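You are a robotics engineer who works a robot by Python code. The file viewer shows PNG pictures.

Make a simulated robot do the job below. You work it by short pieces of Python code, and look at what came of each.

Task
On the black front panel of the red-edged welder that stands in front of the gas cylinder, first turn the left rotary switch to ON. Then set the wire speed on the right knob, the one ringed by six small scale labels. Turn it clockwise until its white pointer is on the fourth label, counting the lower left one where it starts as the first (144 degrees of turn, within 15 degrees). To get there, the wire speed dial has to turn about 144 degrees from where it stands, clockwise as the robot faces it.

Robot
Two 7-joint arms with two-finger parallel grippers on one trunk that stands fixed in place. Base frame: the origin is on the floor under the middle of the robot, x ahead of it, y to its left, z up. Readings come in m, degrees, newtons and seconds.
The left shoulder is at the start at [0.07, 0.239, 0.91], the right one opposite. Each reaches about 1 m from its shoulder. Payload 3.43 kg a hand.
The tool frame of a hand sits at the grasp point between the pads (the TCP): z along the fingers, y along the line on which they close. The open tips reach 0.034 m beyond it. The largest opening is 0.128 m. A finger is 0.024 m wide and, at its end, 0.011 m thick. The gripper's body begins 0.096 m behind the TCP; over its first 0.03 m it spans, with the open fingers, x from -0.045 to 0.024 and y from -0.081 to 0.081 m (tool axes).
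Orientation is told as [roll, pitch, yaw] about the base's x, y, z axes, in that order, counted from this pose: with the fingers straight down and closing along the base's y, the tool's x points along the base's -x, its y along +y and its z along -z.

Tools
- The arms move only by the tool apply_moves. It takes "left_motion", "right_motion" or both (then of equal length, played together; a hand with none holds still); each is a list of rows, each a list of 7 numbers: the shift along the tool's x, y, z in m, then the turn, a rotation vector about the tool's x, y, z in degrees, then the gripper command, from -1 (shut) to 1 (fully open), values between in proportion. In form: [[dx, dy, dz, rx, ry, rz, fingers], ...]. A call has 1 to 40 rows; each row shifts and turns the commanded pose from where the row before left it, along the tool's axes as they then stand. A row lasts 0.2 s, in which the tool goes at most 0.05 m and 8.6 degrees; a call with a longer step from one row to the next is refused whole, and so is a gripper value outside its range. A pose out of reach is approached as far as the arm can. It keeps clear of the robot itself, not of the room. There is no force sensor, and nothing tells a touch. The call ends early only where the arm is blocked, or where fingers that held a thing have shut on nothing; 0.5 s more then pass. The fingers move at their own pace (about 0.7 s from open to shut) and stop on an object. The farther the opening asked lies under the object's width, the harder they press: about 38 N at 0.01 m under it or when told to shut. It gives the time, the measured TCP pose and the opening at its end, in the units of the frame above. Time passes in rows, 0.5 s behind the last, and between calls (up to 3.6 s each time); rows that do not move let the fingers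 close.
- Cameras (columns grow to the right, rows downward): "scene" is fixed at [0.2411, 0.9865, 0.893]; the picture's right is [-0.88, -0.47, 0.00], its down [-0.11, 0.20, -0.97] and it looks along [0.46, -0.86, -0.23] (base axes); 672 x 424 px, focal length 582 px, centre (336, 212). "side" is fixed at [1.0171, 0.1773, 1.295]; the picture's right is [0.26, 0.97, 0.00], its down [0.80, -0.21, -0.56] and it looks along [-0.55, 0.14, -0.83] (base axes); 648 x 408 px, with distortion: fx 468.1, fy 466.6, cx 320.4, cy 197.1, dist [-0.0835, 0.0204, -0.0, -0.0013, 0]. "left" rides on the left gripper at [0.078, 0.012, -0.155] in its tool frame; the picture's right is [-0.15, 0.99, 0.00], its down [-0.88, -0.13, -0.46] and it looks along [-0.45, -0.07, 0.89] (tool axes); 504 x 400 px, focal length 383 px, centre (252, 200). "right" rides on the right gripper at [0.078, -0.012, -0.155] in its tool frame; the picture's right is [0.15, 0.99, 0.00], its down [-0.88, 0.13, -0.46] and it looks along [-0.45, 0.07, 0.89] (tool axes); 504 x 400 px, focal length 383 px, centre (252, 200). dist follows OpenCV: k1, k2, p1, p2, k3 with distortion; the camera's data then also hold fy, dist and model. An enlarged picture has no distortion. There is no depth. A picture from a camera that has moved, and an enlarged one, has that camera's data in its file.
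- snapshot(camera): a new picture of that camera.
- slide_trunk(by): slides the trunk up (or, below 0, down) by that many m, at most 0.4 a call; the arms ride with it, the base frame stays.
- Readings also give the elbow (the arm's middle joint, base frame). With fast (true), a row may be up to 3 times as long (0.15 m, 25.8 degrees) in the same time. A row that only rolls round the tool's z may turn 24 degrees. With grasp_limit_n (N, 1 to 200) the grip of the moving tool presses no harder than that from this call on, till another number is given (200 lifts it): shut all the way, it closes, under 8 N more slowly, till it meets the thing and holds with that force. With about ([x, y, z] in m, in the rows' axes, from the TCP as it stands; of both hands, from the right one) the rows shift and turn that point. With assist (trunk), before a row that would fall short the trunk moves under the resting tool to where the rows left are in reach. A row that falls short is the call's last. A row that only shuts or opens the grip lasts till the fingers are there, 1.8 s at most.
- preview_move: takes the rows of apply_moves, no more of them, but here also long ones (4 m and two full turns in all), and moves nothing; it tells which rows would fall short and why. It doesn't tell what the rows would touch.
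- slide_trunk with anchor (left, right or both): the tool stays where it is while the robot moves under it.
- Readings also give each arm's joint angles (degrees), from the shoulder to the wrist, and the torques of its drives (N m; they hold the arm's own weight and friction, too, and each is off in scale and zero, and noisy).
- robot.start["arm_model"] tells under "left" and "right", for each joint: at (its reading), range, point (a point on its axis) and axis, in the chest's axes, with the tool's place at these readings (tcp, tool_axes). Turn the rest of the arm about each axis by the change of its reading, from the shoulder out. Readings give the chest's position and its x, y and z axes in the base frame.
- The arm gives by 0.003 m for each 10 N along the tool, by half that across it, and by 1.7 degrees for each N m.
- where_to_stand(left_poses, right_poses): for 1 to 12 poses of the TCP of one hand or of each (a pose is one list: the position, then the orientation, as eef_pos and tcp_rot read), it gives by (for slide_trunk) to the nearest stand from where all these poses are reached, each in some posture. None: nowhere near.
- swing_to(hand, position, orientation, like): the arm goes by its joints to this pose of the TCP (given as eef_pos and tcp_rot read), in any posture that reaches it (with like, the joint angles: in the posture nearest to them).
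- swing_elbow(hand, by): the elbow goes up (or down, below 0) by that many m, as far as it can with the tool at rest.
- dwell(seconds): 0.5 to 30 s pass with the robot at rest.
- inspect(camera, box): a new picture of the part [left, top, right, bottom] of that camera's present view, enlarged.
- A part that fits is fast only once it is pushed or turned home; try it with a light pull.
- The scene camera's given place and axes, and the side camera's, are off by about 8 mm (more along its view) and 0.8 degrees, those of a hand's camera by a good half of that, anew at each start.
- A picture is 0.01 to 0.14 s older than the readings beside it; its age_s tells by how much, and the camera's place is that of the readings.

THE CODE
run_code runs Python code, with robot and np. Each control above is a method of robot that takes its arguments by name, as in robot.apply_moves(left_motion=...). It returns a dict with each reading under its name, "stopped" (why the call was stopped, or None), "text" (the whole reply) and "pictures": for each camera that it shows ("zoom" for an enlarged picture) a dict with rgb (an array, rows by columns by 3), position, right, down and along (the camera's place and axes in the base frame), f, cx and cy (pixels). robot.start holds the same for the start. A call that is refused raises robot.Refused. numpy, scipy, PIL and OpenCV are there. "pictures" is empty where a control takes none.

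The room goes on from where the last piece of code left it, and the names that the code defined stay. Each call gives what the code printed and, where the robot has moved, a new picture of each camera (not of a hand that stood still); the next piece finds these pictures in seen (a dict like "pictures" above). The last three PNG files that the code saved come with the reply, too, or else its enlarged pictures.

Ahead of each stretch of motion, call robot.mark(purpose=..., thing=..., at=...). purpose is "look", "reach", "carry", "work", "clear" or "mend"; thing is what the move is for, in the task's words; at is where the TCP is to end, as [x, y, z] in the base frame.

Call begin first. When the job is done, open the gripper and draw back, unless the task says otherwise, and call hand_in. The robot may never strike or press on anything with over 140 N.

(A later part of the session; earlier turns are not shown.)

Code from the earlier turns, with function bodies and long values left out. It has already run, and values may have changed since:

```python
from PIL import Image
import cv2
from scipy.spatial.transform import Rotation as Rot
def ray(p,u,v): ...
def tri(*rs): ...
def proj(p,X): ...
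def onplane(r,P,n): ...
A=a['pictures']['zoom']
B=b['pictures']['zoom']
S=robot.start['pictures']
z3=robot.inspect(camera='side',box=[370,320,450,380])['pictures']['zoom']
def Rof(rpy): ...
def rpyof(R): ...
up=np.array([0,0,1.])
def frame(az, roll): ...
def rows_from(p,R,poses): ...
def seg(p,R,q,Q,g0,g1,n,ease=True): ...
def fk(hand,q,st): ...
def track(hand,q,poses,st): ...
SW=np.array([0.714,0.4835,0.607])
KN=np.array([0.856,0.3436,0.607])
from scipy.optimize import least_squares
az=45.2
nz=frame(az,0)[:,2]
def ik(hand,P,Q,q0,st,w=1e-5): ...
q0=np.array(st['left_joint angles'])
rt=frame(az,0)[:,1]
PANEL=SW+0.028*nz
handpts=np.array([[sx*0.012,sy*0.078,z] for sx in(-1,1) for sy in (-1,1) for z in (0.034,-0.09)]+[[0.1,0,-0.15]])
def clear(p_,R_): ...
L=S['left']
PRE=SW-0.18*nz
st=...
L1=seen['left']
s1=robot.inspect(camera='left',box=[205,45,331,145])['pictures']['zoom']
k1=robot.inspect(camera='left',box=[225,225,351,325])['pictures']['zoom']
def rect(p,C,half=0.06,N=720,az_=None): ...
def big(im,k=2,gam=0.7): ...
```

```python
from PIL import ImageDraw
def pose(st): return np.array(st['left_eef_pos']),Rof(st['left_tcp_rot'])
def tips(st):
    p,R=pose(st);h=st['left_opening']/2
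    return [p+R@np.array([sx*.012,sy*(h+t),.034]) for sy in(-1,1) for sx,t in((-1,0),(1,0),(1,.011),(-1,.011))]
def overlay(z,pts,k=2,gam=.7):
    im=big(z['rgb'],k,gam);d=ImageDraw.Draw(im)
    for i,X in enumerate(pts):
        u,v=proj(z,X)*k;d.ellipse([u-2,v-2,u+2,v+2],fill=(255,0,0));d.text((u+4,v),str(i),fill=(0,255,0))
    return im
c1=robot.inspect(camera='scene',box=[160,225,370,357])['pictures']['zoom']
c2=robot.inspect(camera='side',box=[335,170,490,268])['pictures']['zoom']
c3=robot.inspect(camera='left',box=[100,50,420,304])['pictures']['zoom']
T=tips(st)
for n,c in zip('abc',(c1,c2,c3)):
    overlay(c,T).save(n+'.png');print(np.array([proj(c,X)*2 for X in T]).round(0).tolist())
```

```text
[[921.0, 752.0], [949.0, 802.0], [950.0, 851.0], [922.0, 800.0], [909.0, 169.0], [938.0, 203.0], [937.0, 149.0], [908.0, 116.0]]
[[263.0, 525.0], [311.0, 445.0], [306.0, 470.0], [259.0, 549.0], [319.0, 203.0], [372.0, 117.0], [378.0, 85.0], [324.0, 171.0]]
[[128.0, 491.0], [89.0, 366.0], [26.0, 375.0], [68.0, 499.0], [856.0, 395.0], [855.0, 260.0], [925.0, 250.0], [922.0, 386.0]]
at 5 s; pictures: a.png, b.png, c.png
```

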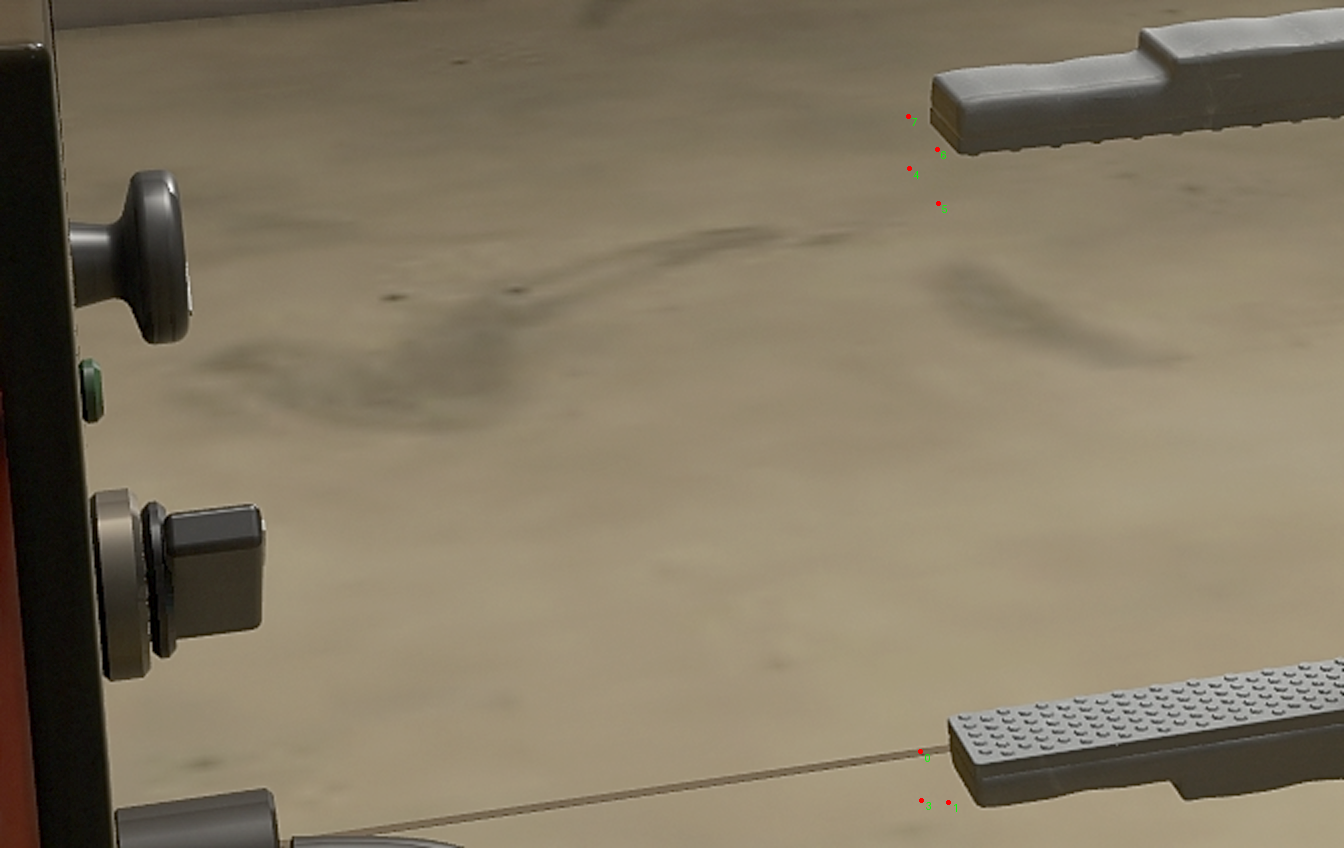

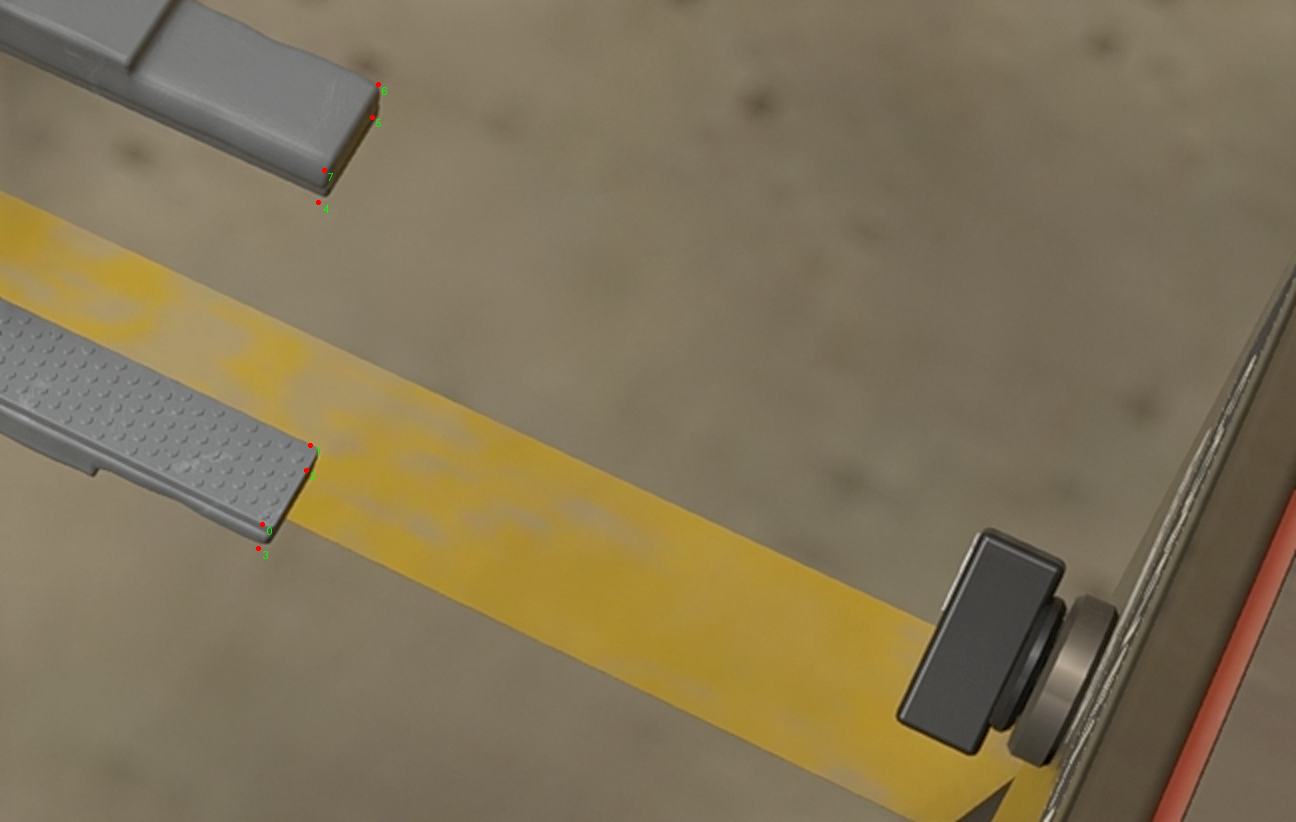

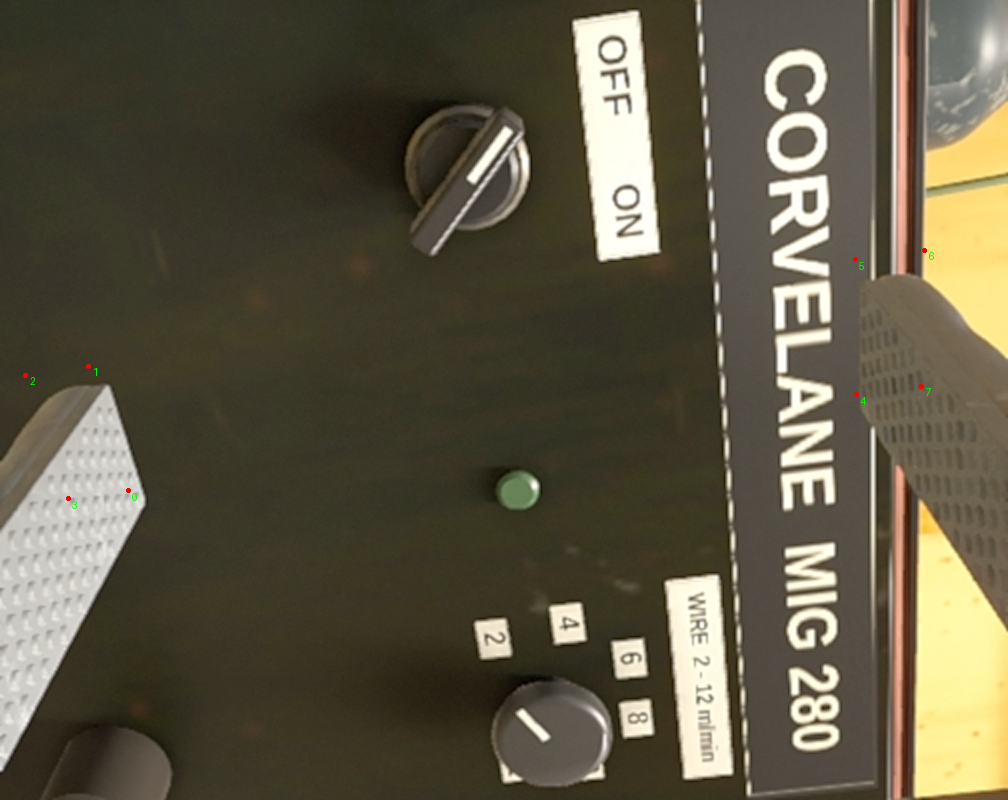

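```python
OBS=[] # (camera, picture, tool R or None, point name or known xyz, uv, sigma in m)
def add(cam,pic,st_,items,k=2,sig=0.0005):
    for X,uv in items: OBS.append((cam,{a:b for a,b in pic.items() if a!='rgb'},X,np.array(uv)/k,sig))
add('scene',c1,st,[(T[0],(949,716)),(T[1],(976,765)),(T[4],(932,122)),(T[5],(961,154))],sig=.001)
add('scene',c1,st,[('sw',(262,567)),('kn',(184,257)),('gr',(98,390))])
add('side',c2,st,[(T[0],(270,529)),(T[1],(318,451)),(T[4],(326,197)),(T[5],(376,116))],sig=.001)
add('side',c2,st,[('sw',(938,626))])
add('side',z3,st,[('kn',(255,203))],k=1);add('side',B,st,[('gr',(316,205))],k=1,sig=.001)
add('left',c3,st,[(T[0],(146,503)),(T[1],(108,385)),(T[4],(862,408)),(T[5],(862,280))],sig=.0007)
add('left',c3,st,[('gr',(517,493))]);add('left',s1,st,[('sw',(345,515))]);add('left',k1,st,[('kn',(398.5,489))])
PT={'sw':SW.copy(),'kn':KN.copy(),'gr':np.array([.8057,.42,.606])}
CAM={c:np.zeros(6) for c in('scene','side','left')}
def fix(cam,p,e=None):
    e=CAM[cam] if e is None else e
    M=np.c_[p['right'],p['down'],p['along']];M2=M@Rot.from_rotvec(e[3:]).as_matrix()
    q=dict(p);q.update(position=p['position']+M@e[:3],right=M2[:,0],down=M2[:,1],along=M2[:,2]);return q
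def ba():
    names=list(PT);cams=list(CAM)
    def f(x):
        E={c:x[6*i:6*i+6] for i,c in enumerate(cams)};P={n:x[18+3*i:21+3*i] for i,n in enumerate(names)};r=[]
        for cam,p,X,uv,sig in OBS:
            X=P[X] if isinstance(X,str) else X;q=fix(cam,p,E[cam])
            r+=list((proj(q,X)-uv)/p['f']*((X-q['position'])@q['along'])/sig)
        for c in cams:
            s=np.array([.005,.005,.008,.008,.008,.008])*(0.6 if c=='left' else 1);r+=list(E[c]/s)
        r.append((P['sw'][2]-P['kn'][2])/.001)
        return np.array(r)
    x=least_squares(f,np.r_[np.concatenate([CAM[c] for c in cams]),np.concatenate([PT[n] for n in names])],x_scale=.001)
    for i,c in enumerate(cams): CAM[c]=x.x[6*i:6*i+6]
    for i,n in enumerate(names): PT[n]=x.x[18+3*i:21+3*i]
    print(CAM);print(PT);print('rms',np.sqrt(np.mean(x.fun**2)),'max',abs(x.fun).max())
ba()
Bf=fix('side',B)
p1=onplane(ray(Bf,441,2),[0,0,.73],up);p2=onplane(ray(Bf,270,405),[0,0,.73],up)
print(np.degrees(np.arctan2(*(p2-p1)[[1,0]])))
cf=fix('scene',c1)
for nm,uv,ref in [('bar root',(172,578),'sw'),('bezel',(140,582),'sw'),('panel',(98,587),'sw'),('knob back',(132,260),'kn'),('knob rim',(160,257),'kn'),('panel',(73,264),'kn')]:
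    print(nm,(onplane(ray(cf,uv[0]/2,uv[1]/2),PT[ref],rt)-PT[ref])@nz)
print((PT['kn']-PT['sw'])@frame(az,0))
```

```text
{'scene': array([-0.0012,  0.0071,  0.0055, -0.0028, -0.004 ,  0.0111]), 'side': array([ 0.002 ,  0.0015,  0.0105,  0.0018, -0.0026, -0.0001]), 'left': array([-0.0014, -0.0025, -0.0038, -0.0002, -0.0038, -0.0001])}
{'sw': array([0.7069, 0.4797, 0.6009]), 'kn': array([0.8508, 0.3424, 0.6001]), 'gr': array([0.8035, 0.4212, 0.6007])}
rms 0.5465257238670305 max 1.4187998399631834
-44.66496339762371
bar root 0.016643989704853368
bezel 0.02253161188011332
panel 0.030213939262541546
knob back 0.011928764779680882
knob rim 0.005413188523051039
panel 0.025528747725987885
[-0.0008  0.1989  0.004 ]
at 5 s; pictures: none, as the robot has not moved
```

```python
def G(w): return -1+2*w/0.128
def fl(v): return [float(x) for x in v]
az=45.0;nz=frame(az,0)[:,2];rt=frame(az,0)[:,1]
p,R=pose(st)
P=PT['sw']-0.062*nz
rows=rows_from(p,R,seg(p,R,P,frame(az,-45),1,G(0.04),8))
pv=robot.preview_move(left_motion=rows);print(pv['text'])
if 'short' not in pv['text'] or 'no row' in pv['text'].lower():
    robot.mark(purpose='reach',thing='left rotary switch',at=fl(P))
    st=robot.apply_moves(left_motion=rows);print(st['text'])
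```

```text
every row is in reach
time: 7.2
left_eef_pos: [0.6615, 0.4372, 0.6008]
left_tcp_rot: [90.2, 45.0, -44.6]
left_opening: 0.0399
left_joint angles: [35.4, 44.3, -62.8, 104.8, -38.6, -98.1, -40.1]
left_joint torques: [14.01, 10.22, 7.82, 4.57, -0.91, 0.02, -0.28]
left_elbow: [0.2718, 0.517, 0.6515]
right_eef_pos: [0.6663, 0.0902, 0.8017]
right_tcp_rot: [-0.1, 0.1, 0.0]
right_opening: 0.128
right_joint angles: [95.1, -2.2, -75.4, 62.1, -92.4, 105.1, -115.3]
right_joint torques: [28.38, 1.08, 9.28, 0.23, -0.17, 0.03, 0.06]
right_elbow: [0.4935, -0.1916, 0.9582]
left joints allow a turn about the tool's z of: [180.0, -250.0]
trunk travel left (down, up): [-0.39, 0.55]
chest position: [0.004, 0.002, 0.9108]
chest axes: [[1.0, 0.0, -0.0043], [0.0, 1.0, -0.0016], [0.0043, 0.0016, 1.0]]
at 7 s; pictures: scene, left, side
```

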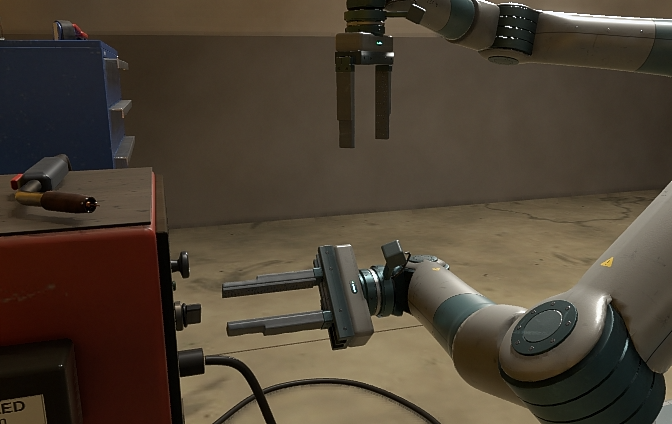

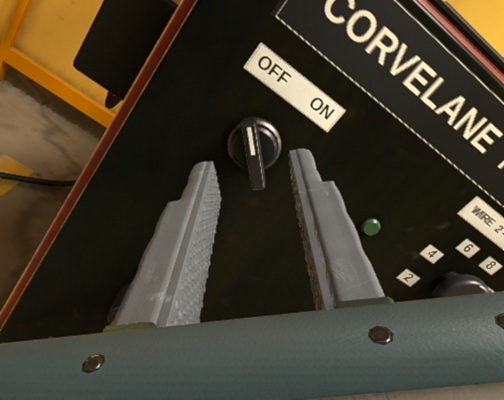

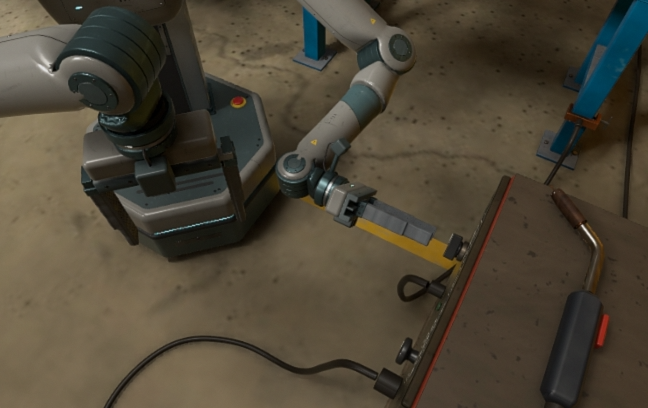

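```python
st2=st
d1=robot.inspect(camera='scene',box=[165,270,285,346])['pictures']['zoom']
d2=robot.inspect(camera='side',box=[385,205,493,273])['pictures']['zoom']
d3=robot.inspect(camera='left',box=[185,100,325,212])['pictures']['zoom']
T2=tips(st)
for n,c,cam in zip('abc',(d1,d2,d3),('scene','side','left')):
    cc=fix(cam,c);pts=T2+[PT['sw'],PT['sw']+.0166*nz]
    overlay(cc,pts).save(n+'.png');print(np.array([proj(cc,X)*2 for X in pts]).round(0).tolist())
```

```text
[[682.0, 668.0], [692.0, 587.0], [704.0, 683.0], [694.0, 763.0], [640.0, 337.0], [648.0, 248.0], [637.0, 158.0], [629.0, 248.0], [403.0, 483.0], [247.0, 502.0]]
[[553.0, 428.0], [620.0, 283.0], [629.0, 270.0], [563.0, 414.0], [514.0, 483.0], [584.0, 331.0], [574.0, 345.0], [503.0, 499.0], [748.0, 480.0], [860.0, 532.0]]
[[257.0, 708.0], [197.0, 422.0], [51.0, 442.0], [119.0, 726.0], [768.0, 639.0], [734.0, 345.0], [885.0, 324.0], [911.0, 620.0], [509.0, 416.0], [508.0, 351.0]]
at 7 s; pictures: a.png, b.png, c.png
```

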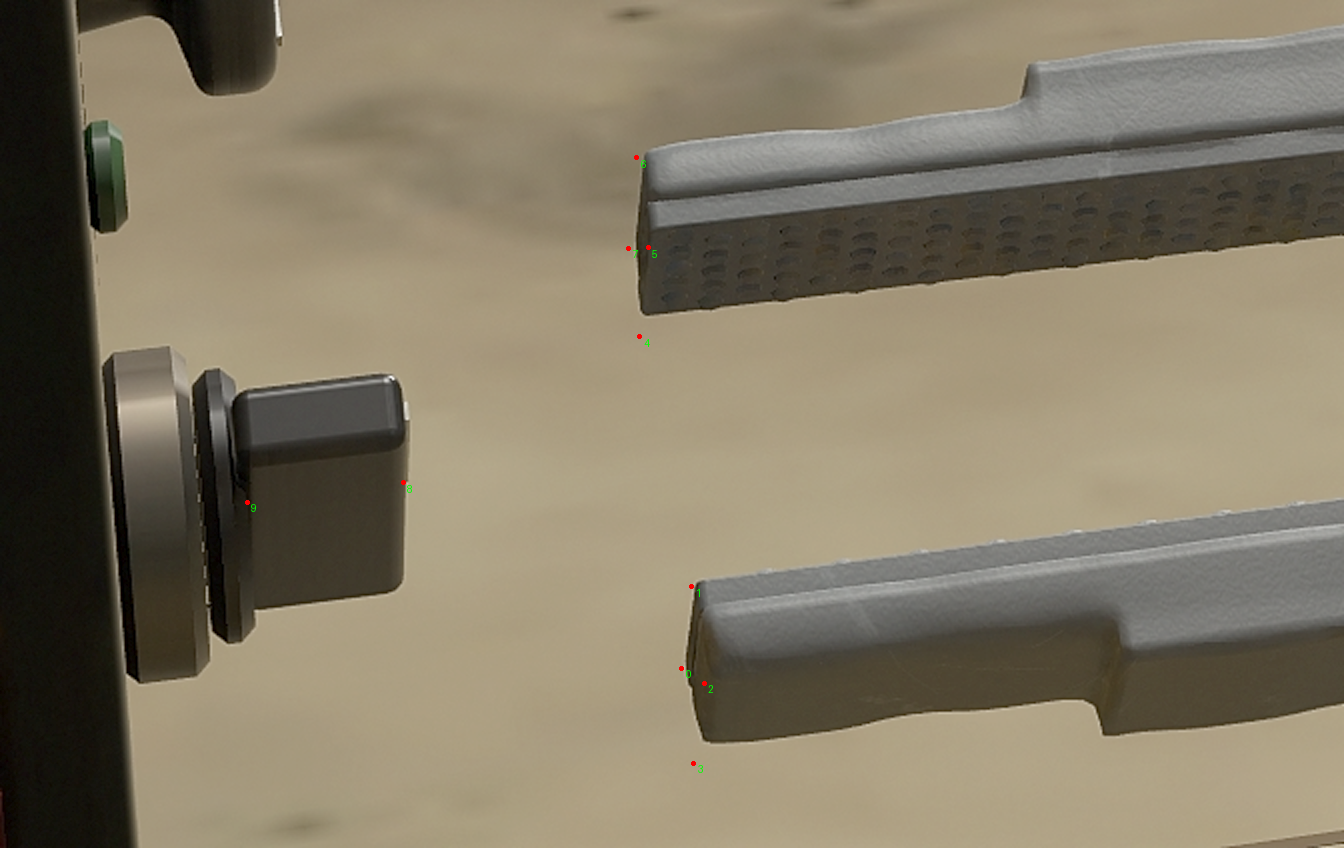

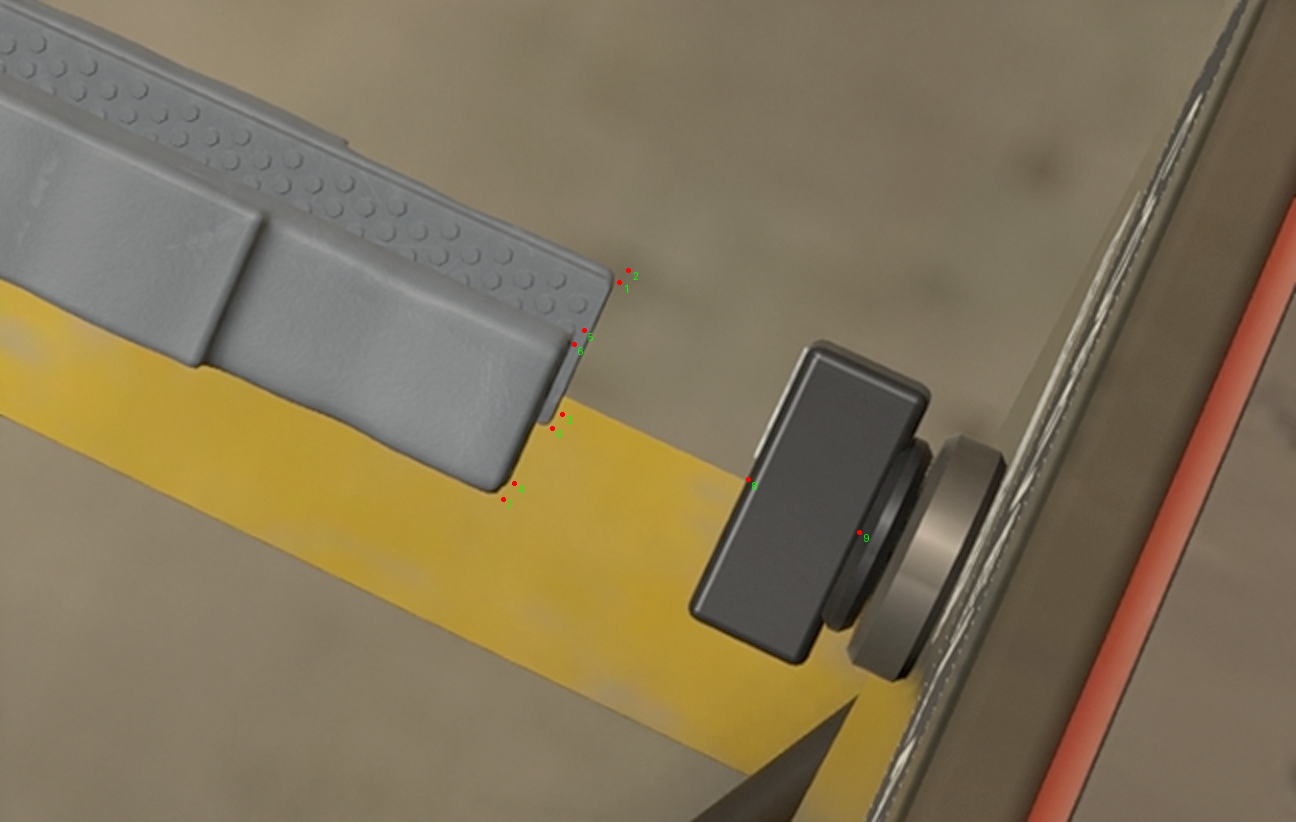

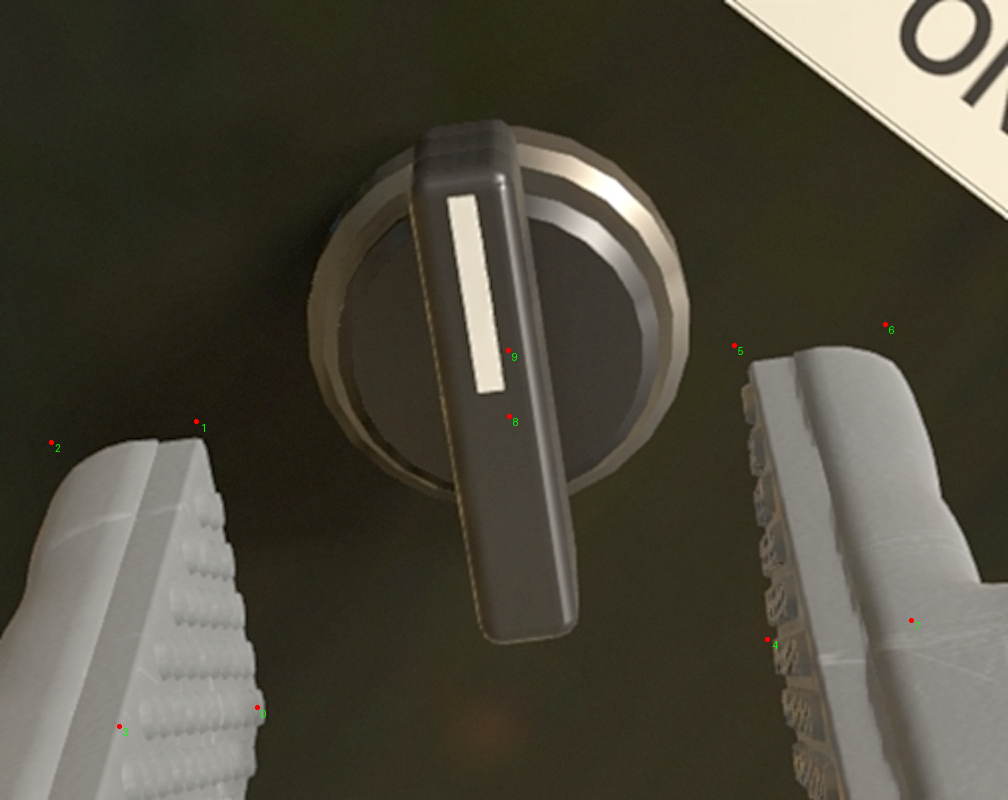

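```python
add('scene',d1,st,[(T2[1],(700,581)),(T2[5],(654,229)),(T2[4],(643,315)),('sw',(405,483))])
add('side',d2,st,[(T2[1],(614,273)),(T2[0],(547,424)),(T2[5],(574,328)),('sw',(750,480))])
add('left',d3,st,[(T2[1],(203,438)),(T2[5],(750,363)),('sw',(495,418))],sig=.0003)
add('left',seen['left'],st,[('gr',(371.5,227.5))],k=1,sig=.0007)
ba()
p,R=pose(st)
print('switch in tool frame',R.T@(PT['sw']-p),'panel frame',(PT['sw']-p)@frame(az,0))
print((PT['kn']-PT['sw'])@frame(az,0))
L2=seen['left']
C=PT['sw']+.030*nz+0.08*rt
i1=rect(fix('left',L1),C,.15);i2=rect(fix('left',L2),C,.15)
big(np.dstack([i1[...,1],i2[...,1],i2[...,1]]),1).save('a.png')
big(rect(fix('left',d3),PT['sw'],.03),1).save('b.png')
```

```text
{'scene': array([-0.0005,  0.0086,  0.0018, -0.0008, -0.006 ,  0.0057]), 'side': array([ 0.0038,  0.0002,  0.0074, -0.0003, -0.0047, -0.0016]), 'left': array([-0.0016, -0.0029, -0.0041,  0.0015, -0.0058,  0.    ])}
{'sw': array([0.7067, 0.4814, 0.5999]), 'kn': array([0.8519, 0.3437, 0.5991]), 'gr': array([0.8038, 0.423 , 0.5997])}
rms 0.8867748107135754 max 2.280031808920164
switch in tool frame [-0.0014 -0.      0.0632] panel frame [-0.0009  0.0007  0.0632]
[-0.0009  0.2     0.0052]
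at 7 s; pictures: a.png, b.png
```

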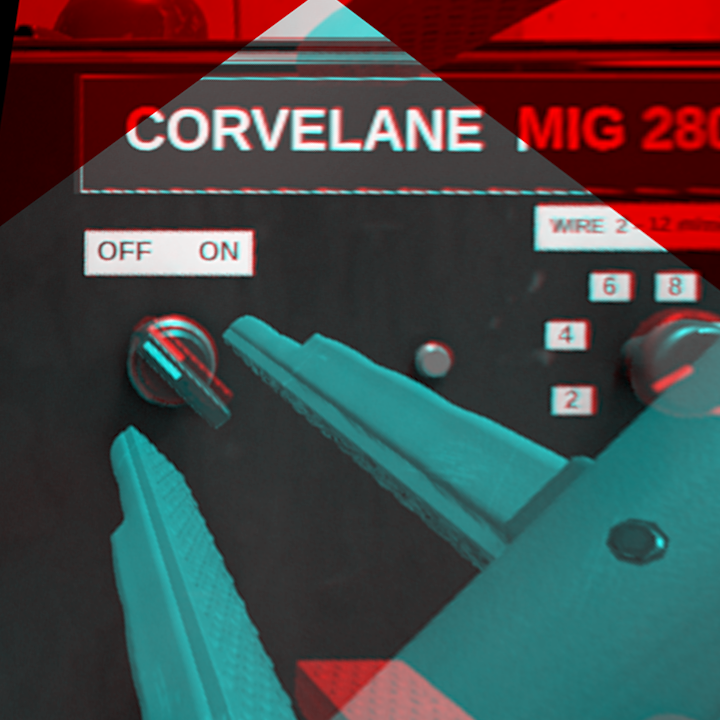

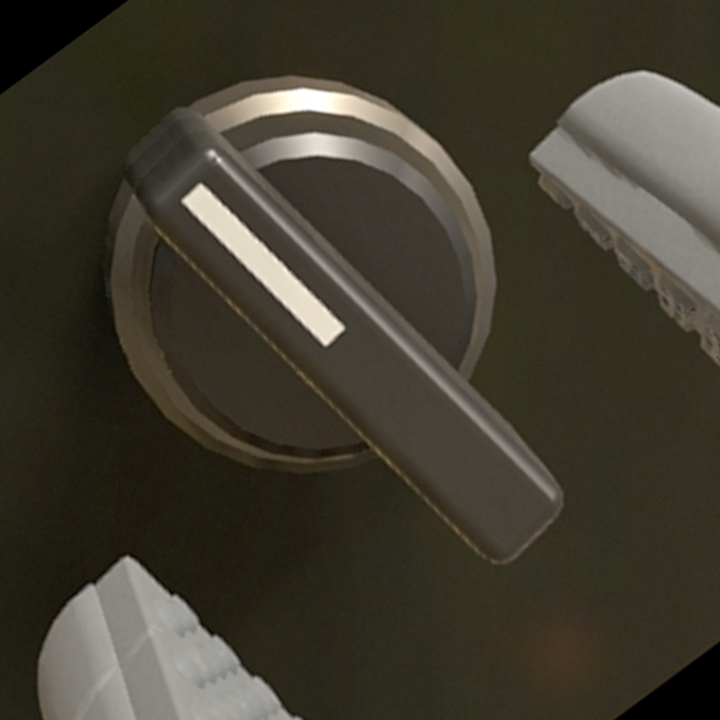

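```python
GS=PT['sw']+(0.0135-0.034)*nz-0.0004*rt
p,R=pose(st)
ps=seg(p,R,GS,frame(az,-45),G(.04),G(.022),5)
rows=rows_from(p,R,ps)+[[0,0,0,0,0,0,-1]]
robot.mark(purpose='reach',thing='left rotary switch',at=fl(GS))
st=robot.apply_moves(left_motion=rows,grasp_limit_n=30);print(st['text'])
def rollof(R): 
    F=frame(az,0);M=F.T@R;return np.degrees(np.arctan2(M[1,0],M[0,0]))
p,R=pose(st);print((p-GS)@frame(az,0),rollof(R),R[:,2]@frame(az,0))
def three(b1,b2,b3):
    out=[]
    for n,cam,b in zip('abc',('scene','side','left'),(b1,b2,b3)):
        z=robot.inspect(camera=cam,box=b)['pictures']['zoom'];big(z['rgb'],1.5).save(n+'.png');out.append(z)
    return out
zs=three([165,270,285,346],[385,205,493,273],[170,90,350,233])
```

```text
time: 9.5
left_eef_pos: [0.6923, 0.4655, 0.5999]
left_tcp_rot: [90.1, 45.0, -44.7]
left_opening: 0.0087
left_joint angles: [37.0, 45.0, -61.4, 99.1, -36.7, -92.0, -38.2]
left_joint torques: [16.78, 9.51, 8.35, 3.53, -1.19, 0.39, -0.12]
left_elbow: [0.2774, 0.52, 0.6606]
right_eef_pos: [0.6662, 0.0903, 0.8019]
right_tcp_rot: [-0.1, 0.1, 0.0]
right_opening: 0.128
right_joint angles: [95.1, -2.2, -75.4, 62.1, -92.4, 105.1, -115.3]
right_joint torques: [28.3, 1.4, 8.48, -0.61, -0.09, -0.11, -0.03]
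right_elbow: [0.4935, -0.1916, 0.9582]
left joints allow a turn about the tool's z of: [180.0, -260.0]
trunk travel left (down, up): [-0.39, 0.55]
chest position: [0.0038, 0.0022, 0.9108]
chest axes: [[1.0, 0.0002, -0.0041], [-0.0002, 1.0, -0.0018], [0.0041, 0.0018, 1.0]]
[-0.      0.0015 -0.0009] -44.999607299123966 [ 0.0012 -0.004   1.    ]
at 10 s; pictures: scene, left, side, a.png, b.png, c.png
```

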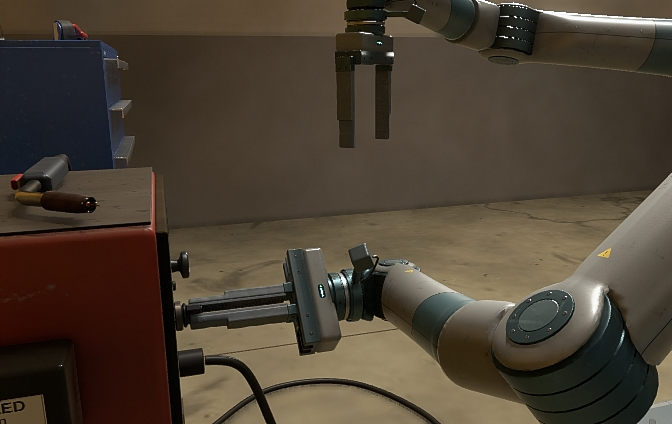

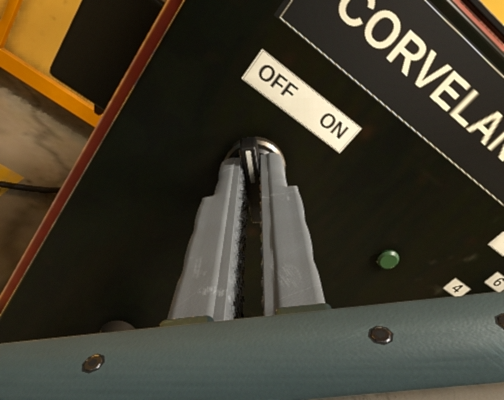

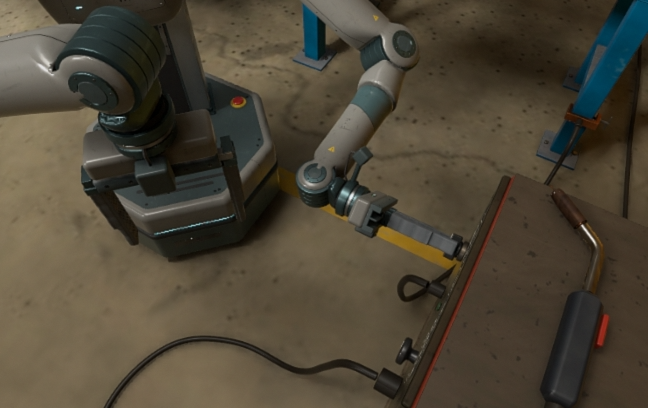

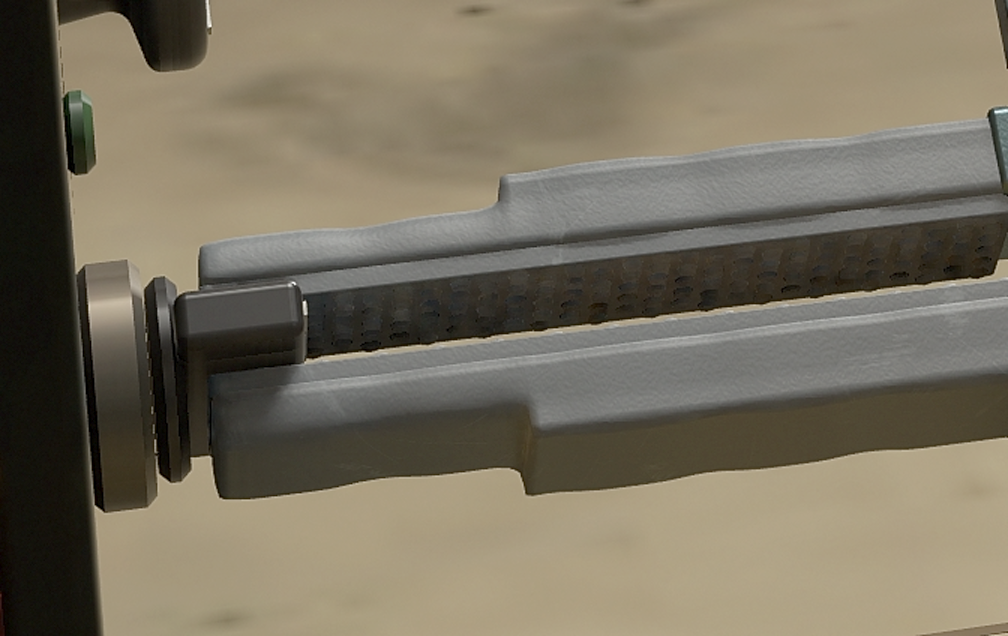

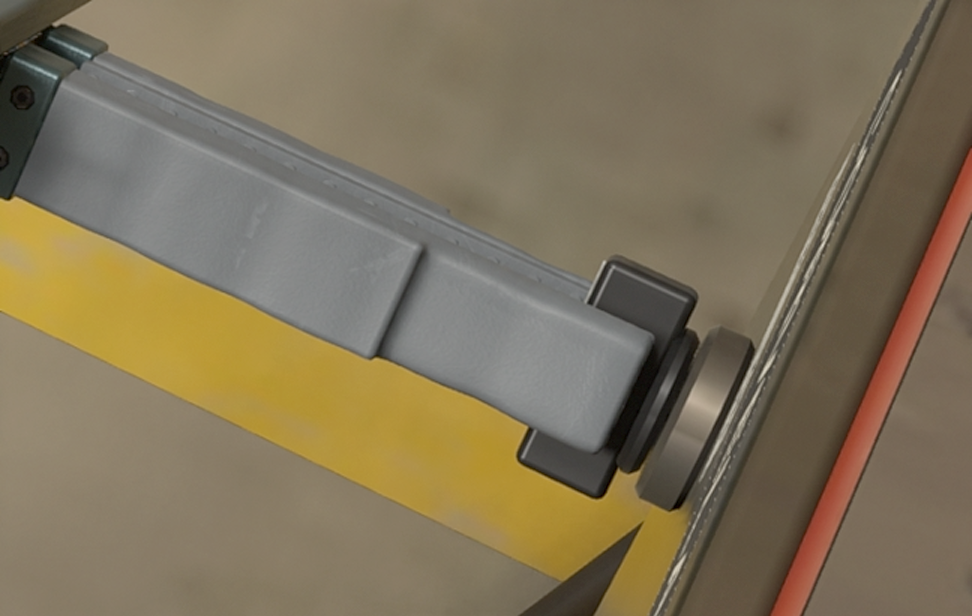

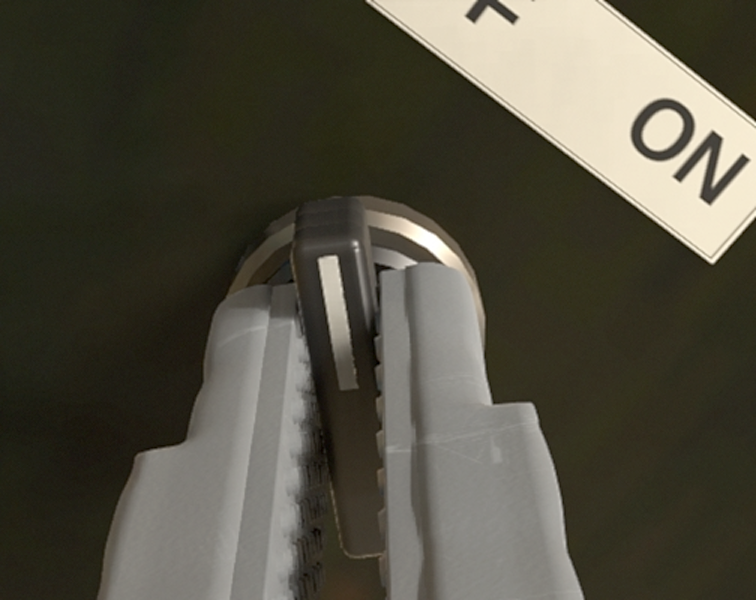

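```python
rows=[[0,0,0,0,0,d,-1] for d in (6,11,13,14,14,13,10,6,3)]
print(robot.preview_move(left_motion=rows)['text'])
robot.mark(purpose='work',thing='left rotary switch',at=fl(GS))
st=robot.apply_moves(left_motion=rows);print(st['text'])
p,R=pose(st);print((p-GS)@frame(az,0),rollof(R),R[:,2]@frame(az,0))
zs=three([165,270,285,346],[385,205,493,273],[170,90,350,233])
big(rect(fix('left',st['pictures']['left']),PT['sw']+.03*rt,.1),1).save('b.png')
```

```text
every row is in reach
time: 11.8
left_eef_pos: [0.6927, 0.465, 0.5999]
left_tcp_rot: [-90.3, 45.2, 134.6]
left_opening: 0.0087
left_joint angles: [52.5, 48.3, -85.0, 99.2, -26.5, -99.1, -116.1]
left_joint torques: [15.36, 8.98, 7.4, 1.83, -0.37, -0.44, -0.16]
left_elbow: [0.3174, 0.5367, 0.722]
right_eef_pos: [0.6663, 0.0902, 0.8018]
right_tcp_rot: [-0.1, 0.1, 0.0]
right_opening: 0.128
right_joint angles: [95.1, -2.3, -75.4, 62.1, -92.3, 105.1, -115.3]
right_joint torques: [28.02, 0.15, 9.08, -0.38, -0.14, 0.1, 0.15]
right_elbow: [0.4935, -0.1916, 0.9582]
left joints allow a turn about the tool's z of: [90.0, -350.0]
trunk travel left (down, up): [-0.39, 0.55]
chest position: [0.0041, 0.0019, 0.9102]
chest axes: [[1.0, -0.0002, -0.0043], [0.0002, 1.0, -0.0016], [0.0043, 0.0016, 1.0]]
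[-0.      0.0021 -0.001 ] 44.79930187970068 [0.0037 0.0033 1.    ]
Traceback (most recent call last):
  File "code15", line 7, in <module>
    big(rect(fix('left',st['pictures']['left']),PT['sw']+.03*rt,.1),1).save('b.png')
                        ~~~~~~~~~~~~~~^^^^^^^^
KeyError: 'left'
at 12 s; pictures: scene, left, side, a.png, b.png, c.png
```

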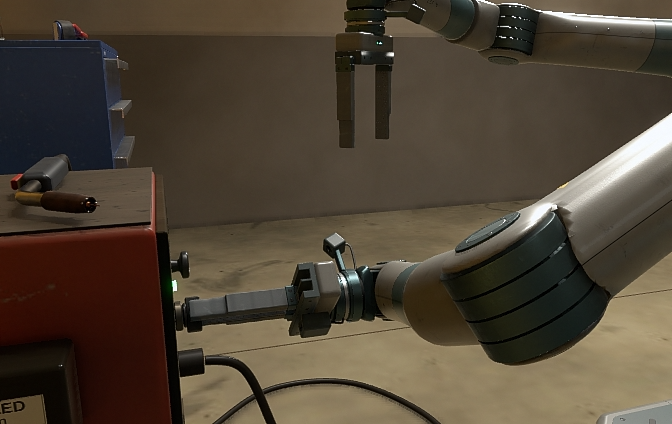

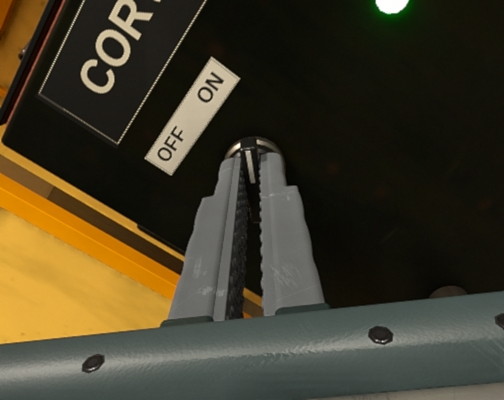

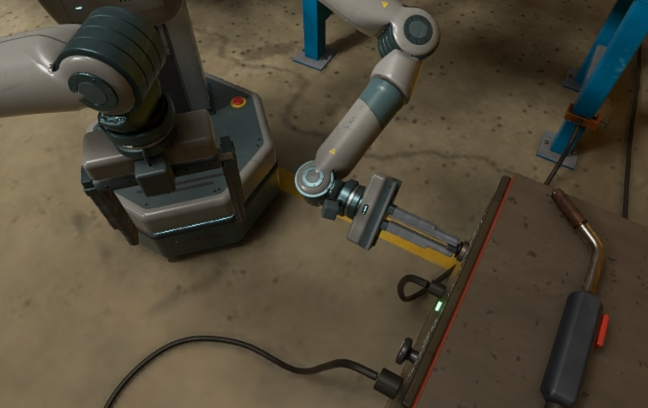

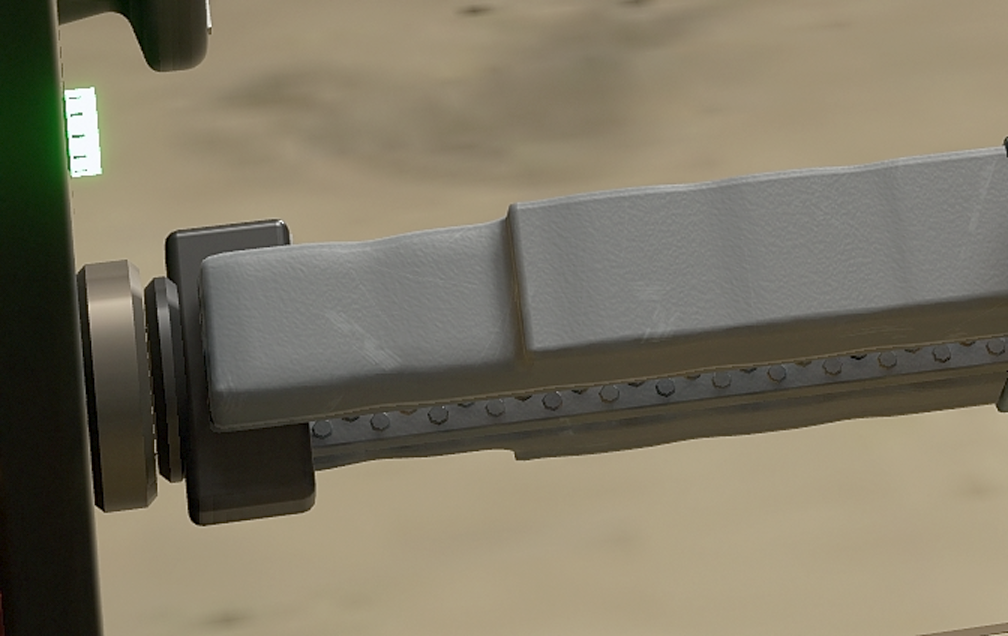

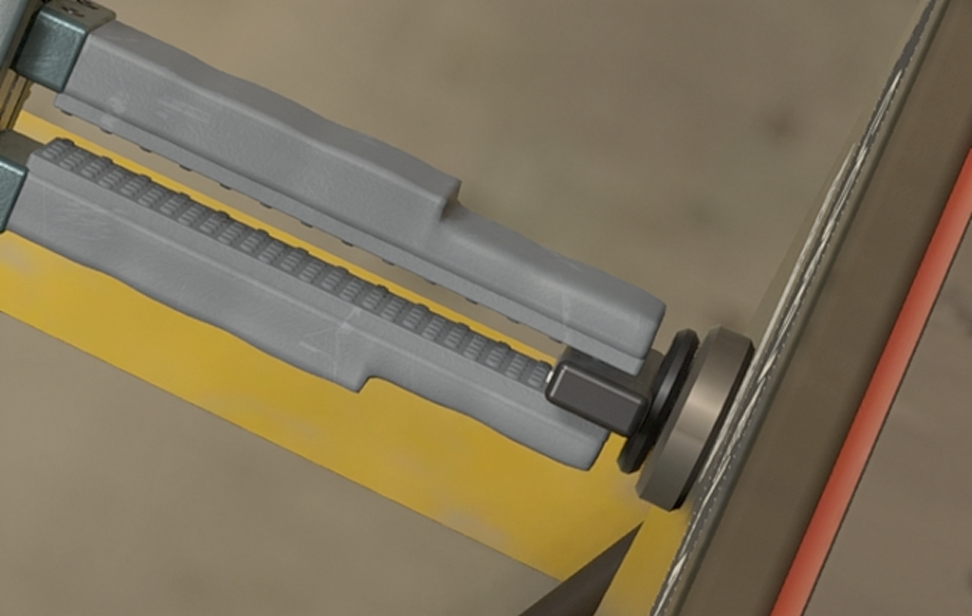

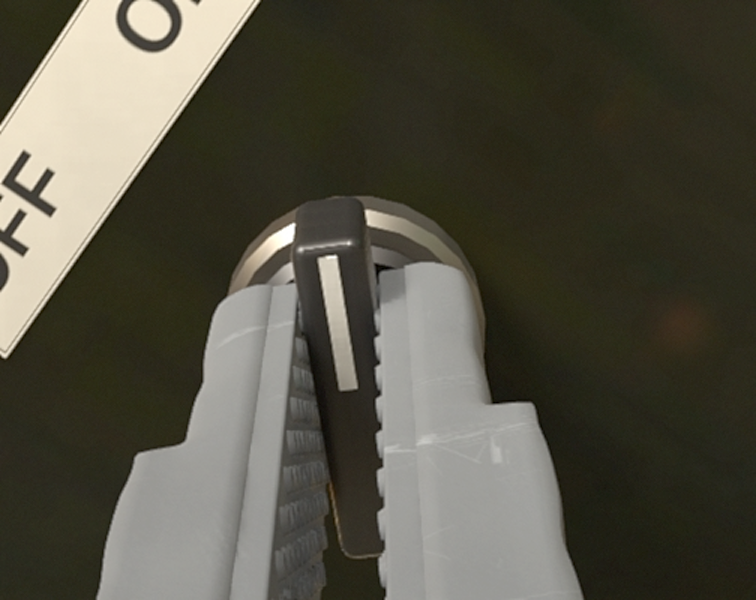

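```python
p,R=pose(st)
def ss(t): t=np.clip(t,0,1);return 3*t*t-2*t**3
PK=PT['kn']-0.058*nz+0.001*rt
F=frame(az,0);D=(PK-p)@F
ps=[(p,R,G(.03))]
back=[.008,.022,.034,.041,.045]
for b_,w in zip(back[:2],(.04,.05)): ps.append((p-b_*nz,R,G(w)))
dr=np.array([4,7]+[8.4]*12+[7.5,5.7]);rl=45-np.cumsum(dr);n=len(dr)
for i in range(n):
    t=(i+1)/n
    b_=back[2+i] if i<3 else .045+(-D[2]-.045)*ss((t-.6)/.4)
    ps.append((p+F@np.array([D[0]*ss(t),D[1]*ss(t),-b_]),frame(az,rl[i]),G(min(.066,.05+.008*(i+1)))))
rows=rows_from(p,R,ps);print(rl[-1],D)
pv=robot.preview_move(left_motion=rows+[[0,0,.04,0,0,0,0],[0,0,0,0,0,75,0],[0,0,0,0,0,80,0]]);print(pv['text'])
if pv['text'].startswith('every row'):
    robot.mark(purpose='clear',thing='left rotary switch',at=fl(ps[2][0]))
    st=robot.apply_moves(left_motion=rows[:3]);print(st['stopped'],st['left_eef_pos'],st['left_opening'])
    if st['stopped'] is None:
        p,R=pose(st)
        robot.mark(purpose='reach',thing='wire speed knob',at=fl(PK))
        st=robot.apply_moves(left_motion=rows_from(p,R,ps[3:]));print(st['text'])
        p,R=pose(st);print((p-PK)@F,rollof(R),R[:,2]@F)
```

```text
-80.00000000000003 [-0.0008  0.1993 -0.0312]
every row is in reach
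None [0.6784, 0.4504, 0.6006] 0.0498
time: 16.9
left_eef_pos: [0.8101, 0.301, 0.597]
left_tcp_rot: [90.2, 10.1, -45.0]
left_opening: 0.0658
left_joint angles: [44.0, 17.1, -55.3, 72.6, -46.6, -86.4, -10.2]
left_joint torques: [19.67, 1.65, 6.44, 4.92, -0.83, 0.04, -0.2]
left_elbow: [0.3739, 0.3413, 0.6215]
right_eef_pos: [0.6663, 0.0902, 0.8018]
right_tcp_rot: [-0.1, 0.1, 0.0]
right_opening: 0.128
right_joint angles: [95.1, -2.3, -75.4, 62.2, -92.4, 105.1, -115.2]
right_joint torques: [28.29, 0.88, 9.05, -0.62, 0.04, 0.13, 0.14]
right_elbow: [0.4935, -0.1916, 0.9582]
left joints allow a turn about the tool's z of: [210.0, -190.0]
trunk travel left (down, up): [-0.39, 0.55]
chest position: [0.0048, -0.0007, 0.9095]
chest axes: [[1.0, 0.0, -0.0048], [0.0, 1.0, -0.0009], [0.0048, 0.0009, 1.0]]
[-0.0021 -0.0004 -0.0017] -79.89999999999999 [0.0034 0.0006 1.    ]
at 17 s; pictures: scene, left, side
```

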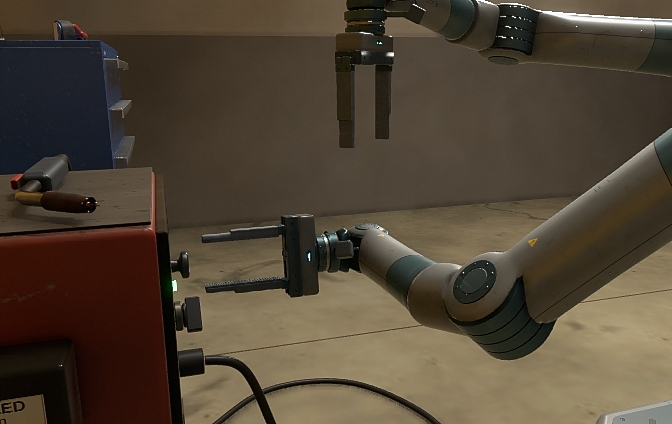

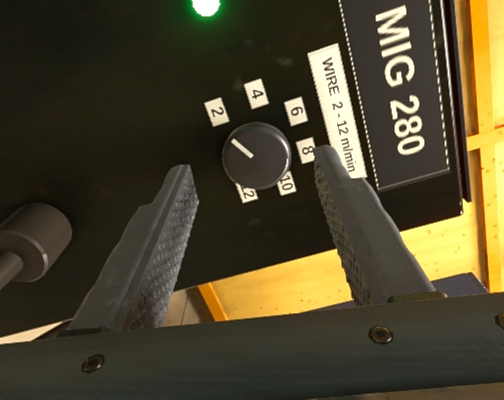

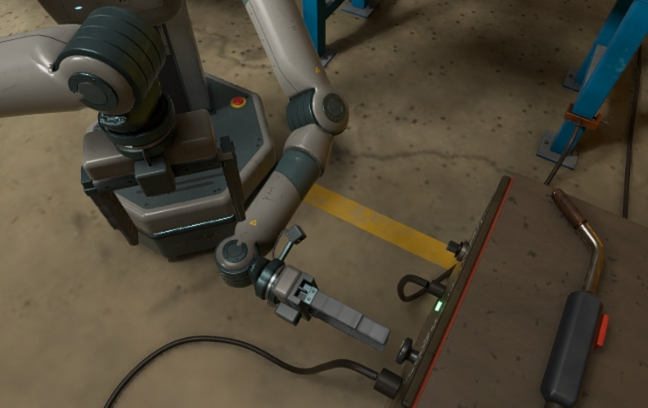

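```python
st3=st
e1=robot.inspect(camera='scene',box=[155,225,275,301])['pictures']['zoom']
e2=robot.inspect(camera='side',box=[340,308,448,376])['pictures']['zoom']
e3=robot.inspect(camera='left',box=[170,70,345,209])['pictures']['zoom']
T3=tips(st)
for n,c,cam in zip('abc',(e1,e2,e3),('scene','side','left')):
    cc=fix(cam,c);pts=T3+[PT['kn'],PT['kn']+.012*nz,PT['kn']+.0255*nz]
    overlay(cc,pts).save(n+'.png');print(np.array([proj(cc,X)*2 for X in pts]).round(0).tolist())
```

```text
[[578.0, 656.0], [589.0, 685.0], [595.0, 763.0], [583.0, 733.0], [547.0, 195.0], [557.0, 212.0], [552.0, 132.0], [541.0, 118.0], [378.0, 443.0], [288.0, 452.0], [187.0, 461.0]]
[[478.0, 525.0], [560.0, 361.0], [557.0, 374.0], [477.0, 536.0], [490.0, 455.0], [578.0, 277.0], [582.0, 261.0], [492.0, 441.0], [715.0, 500.0], [802.0, 549.0], [902.0, 605.0]]
[[174.0, 782.0], [120.0, 555.0], [4.0, 572.0], [64.0, 796.0], [849.0, 693.0], [829.0, 456.0], [951.0, 439.0], [965.0, 678.0], [504.0, 515.0], [503.0, 475.0], [502.0, 435.0]]
at 17 s; pictures: a.png, b.png, c.png
```

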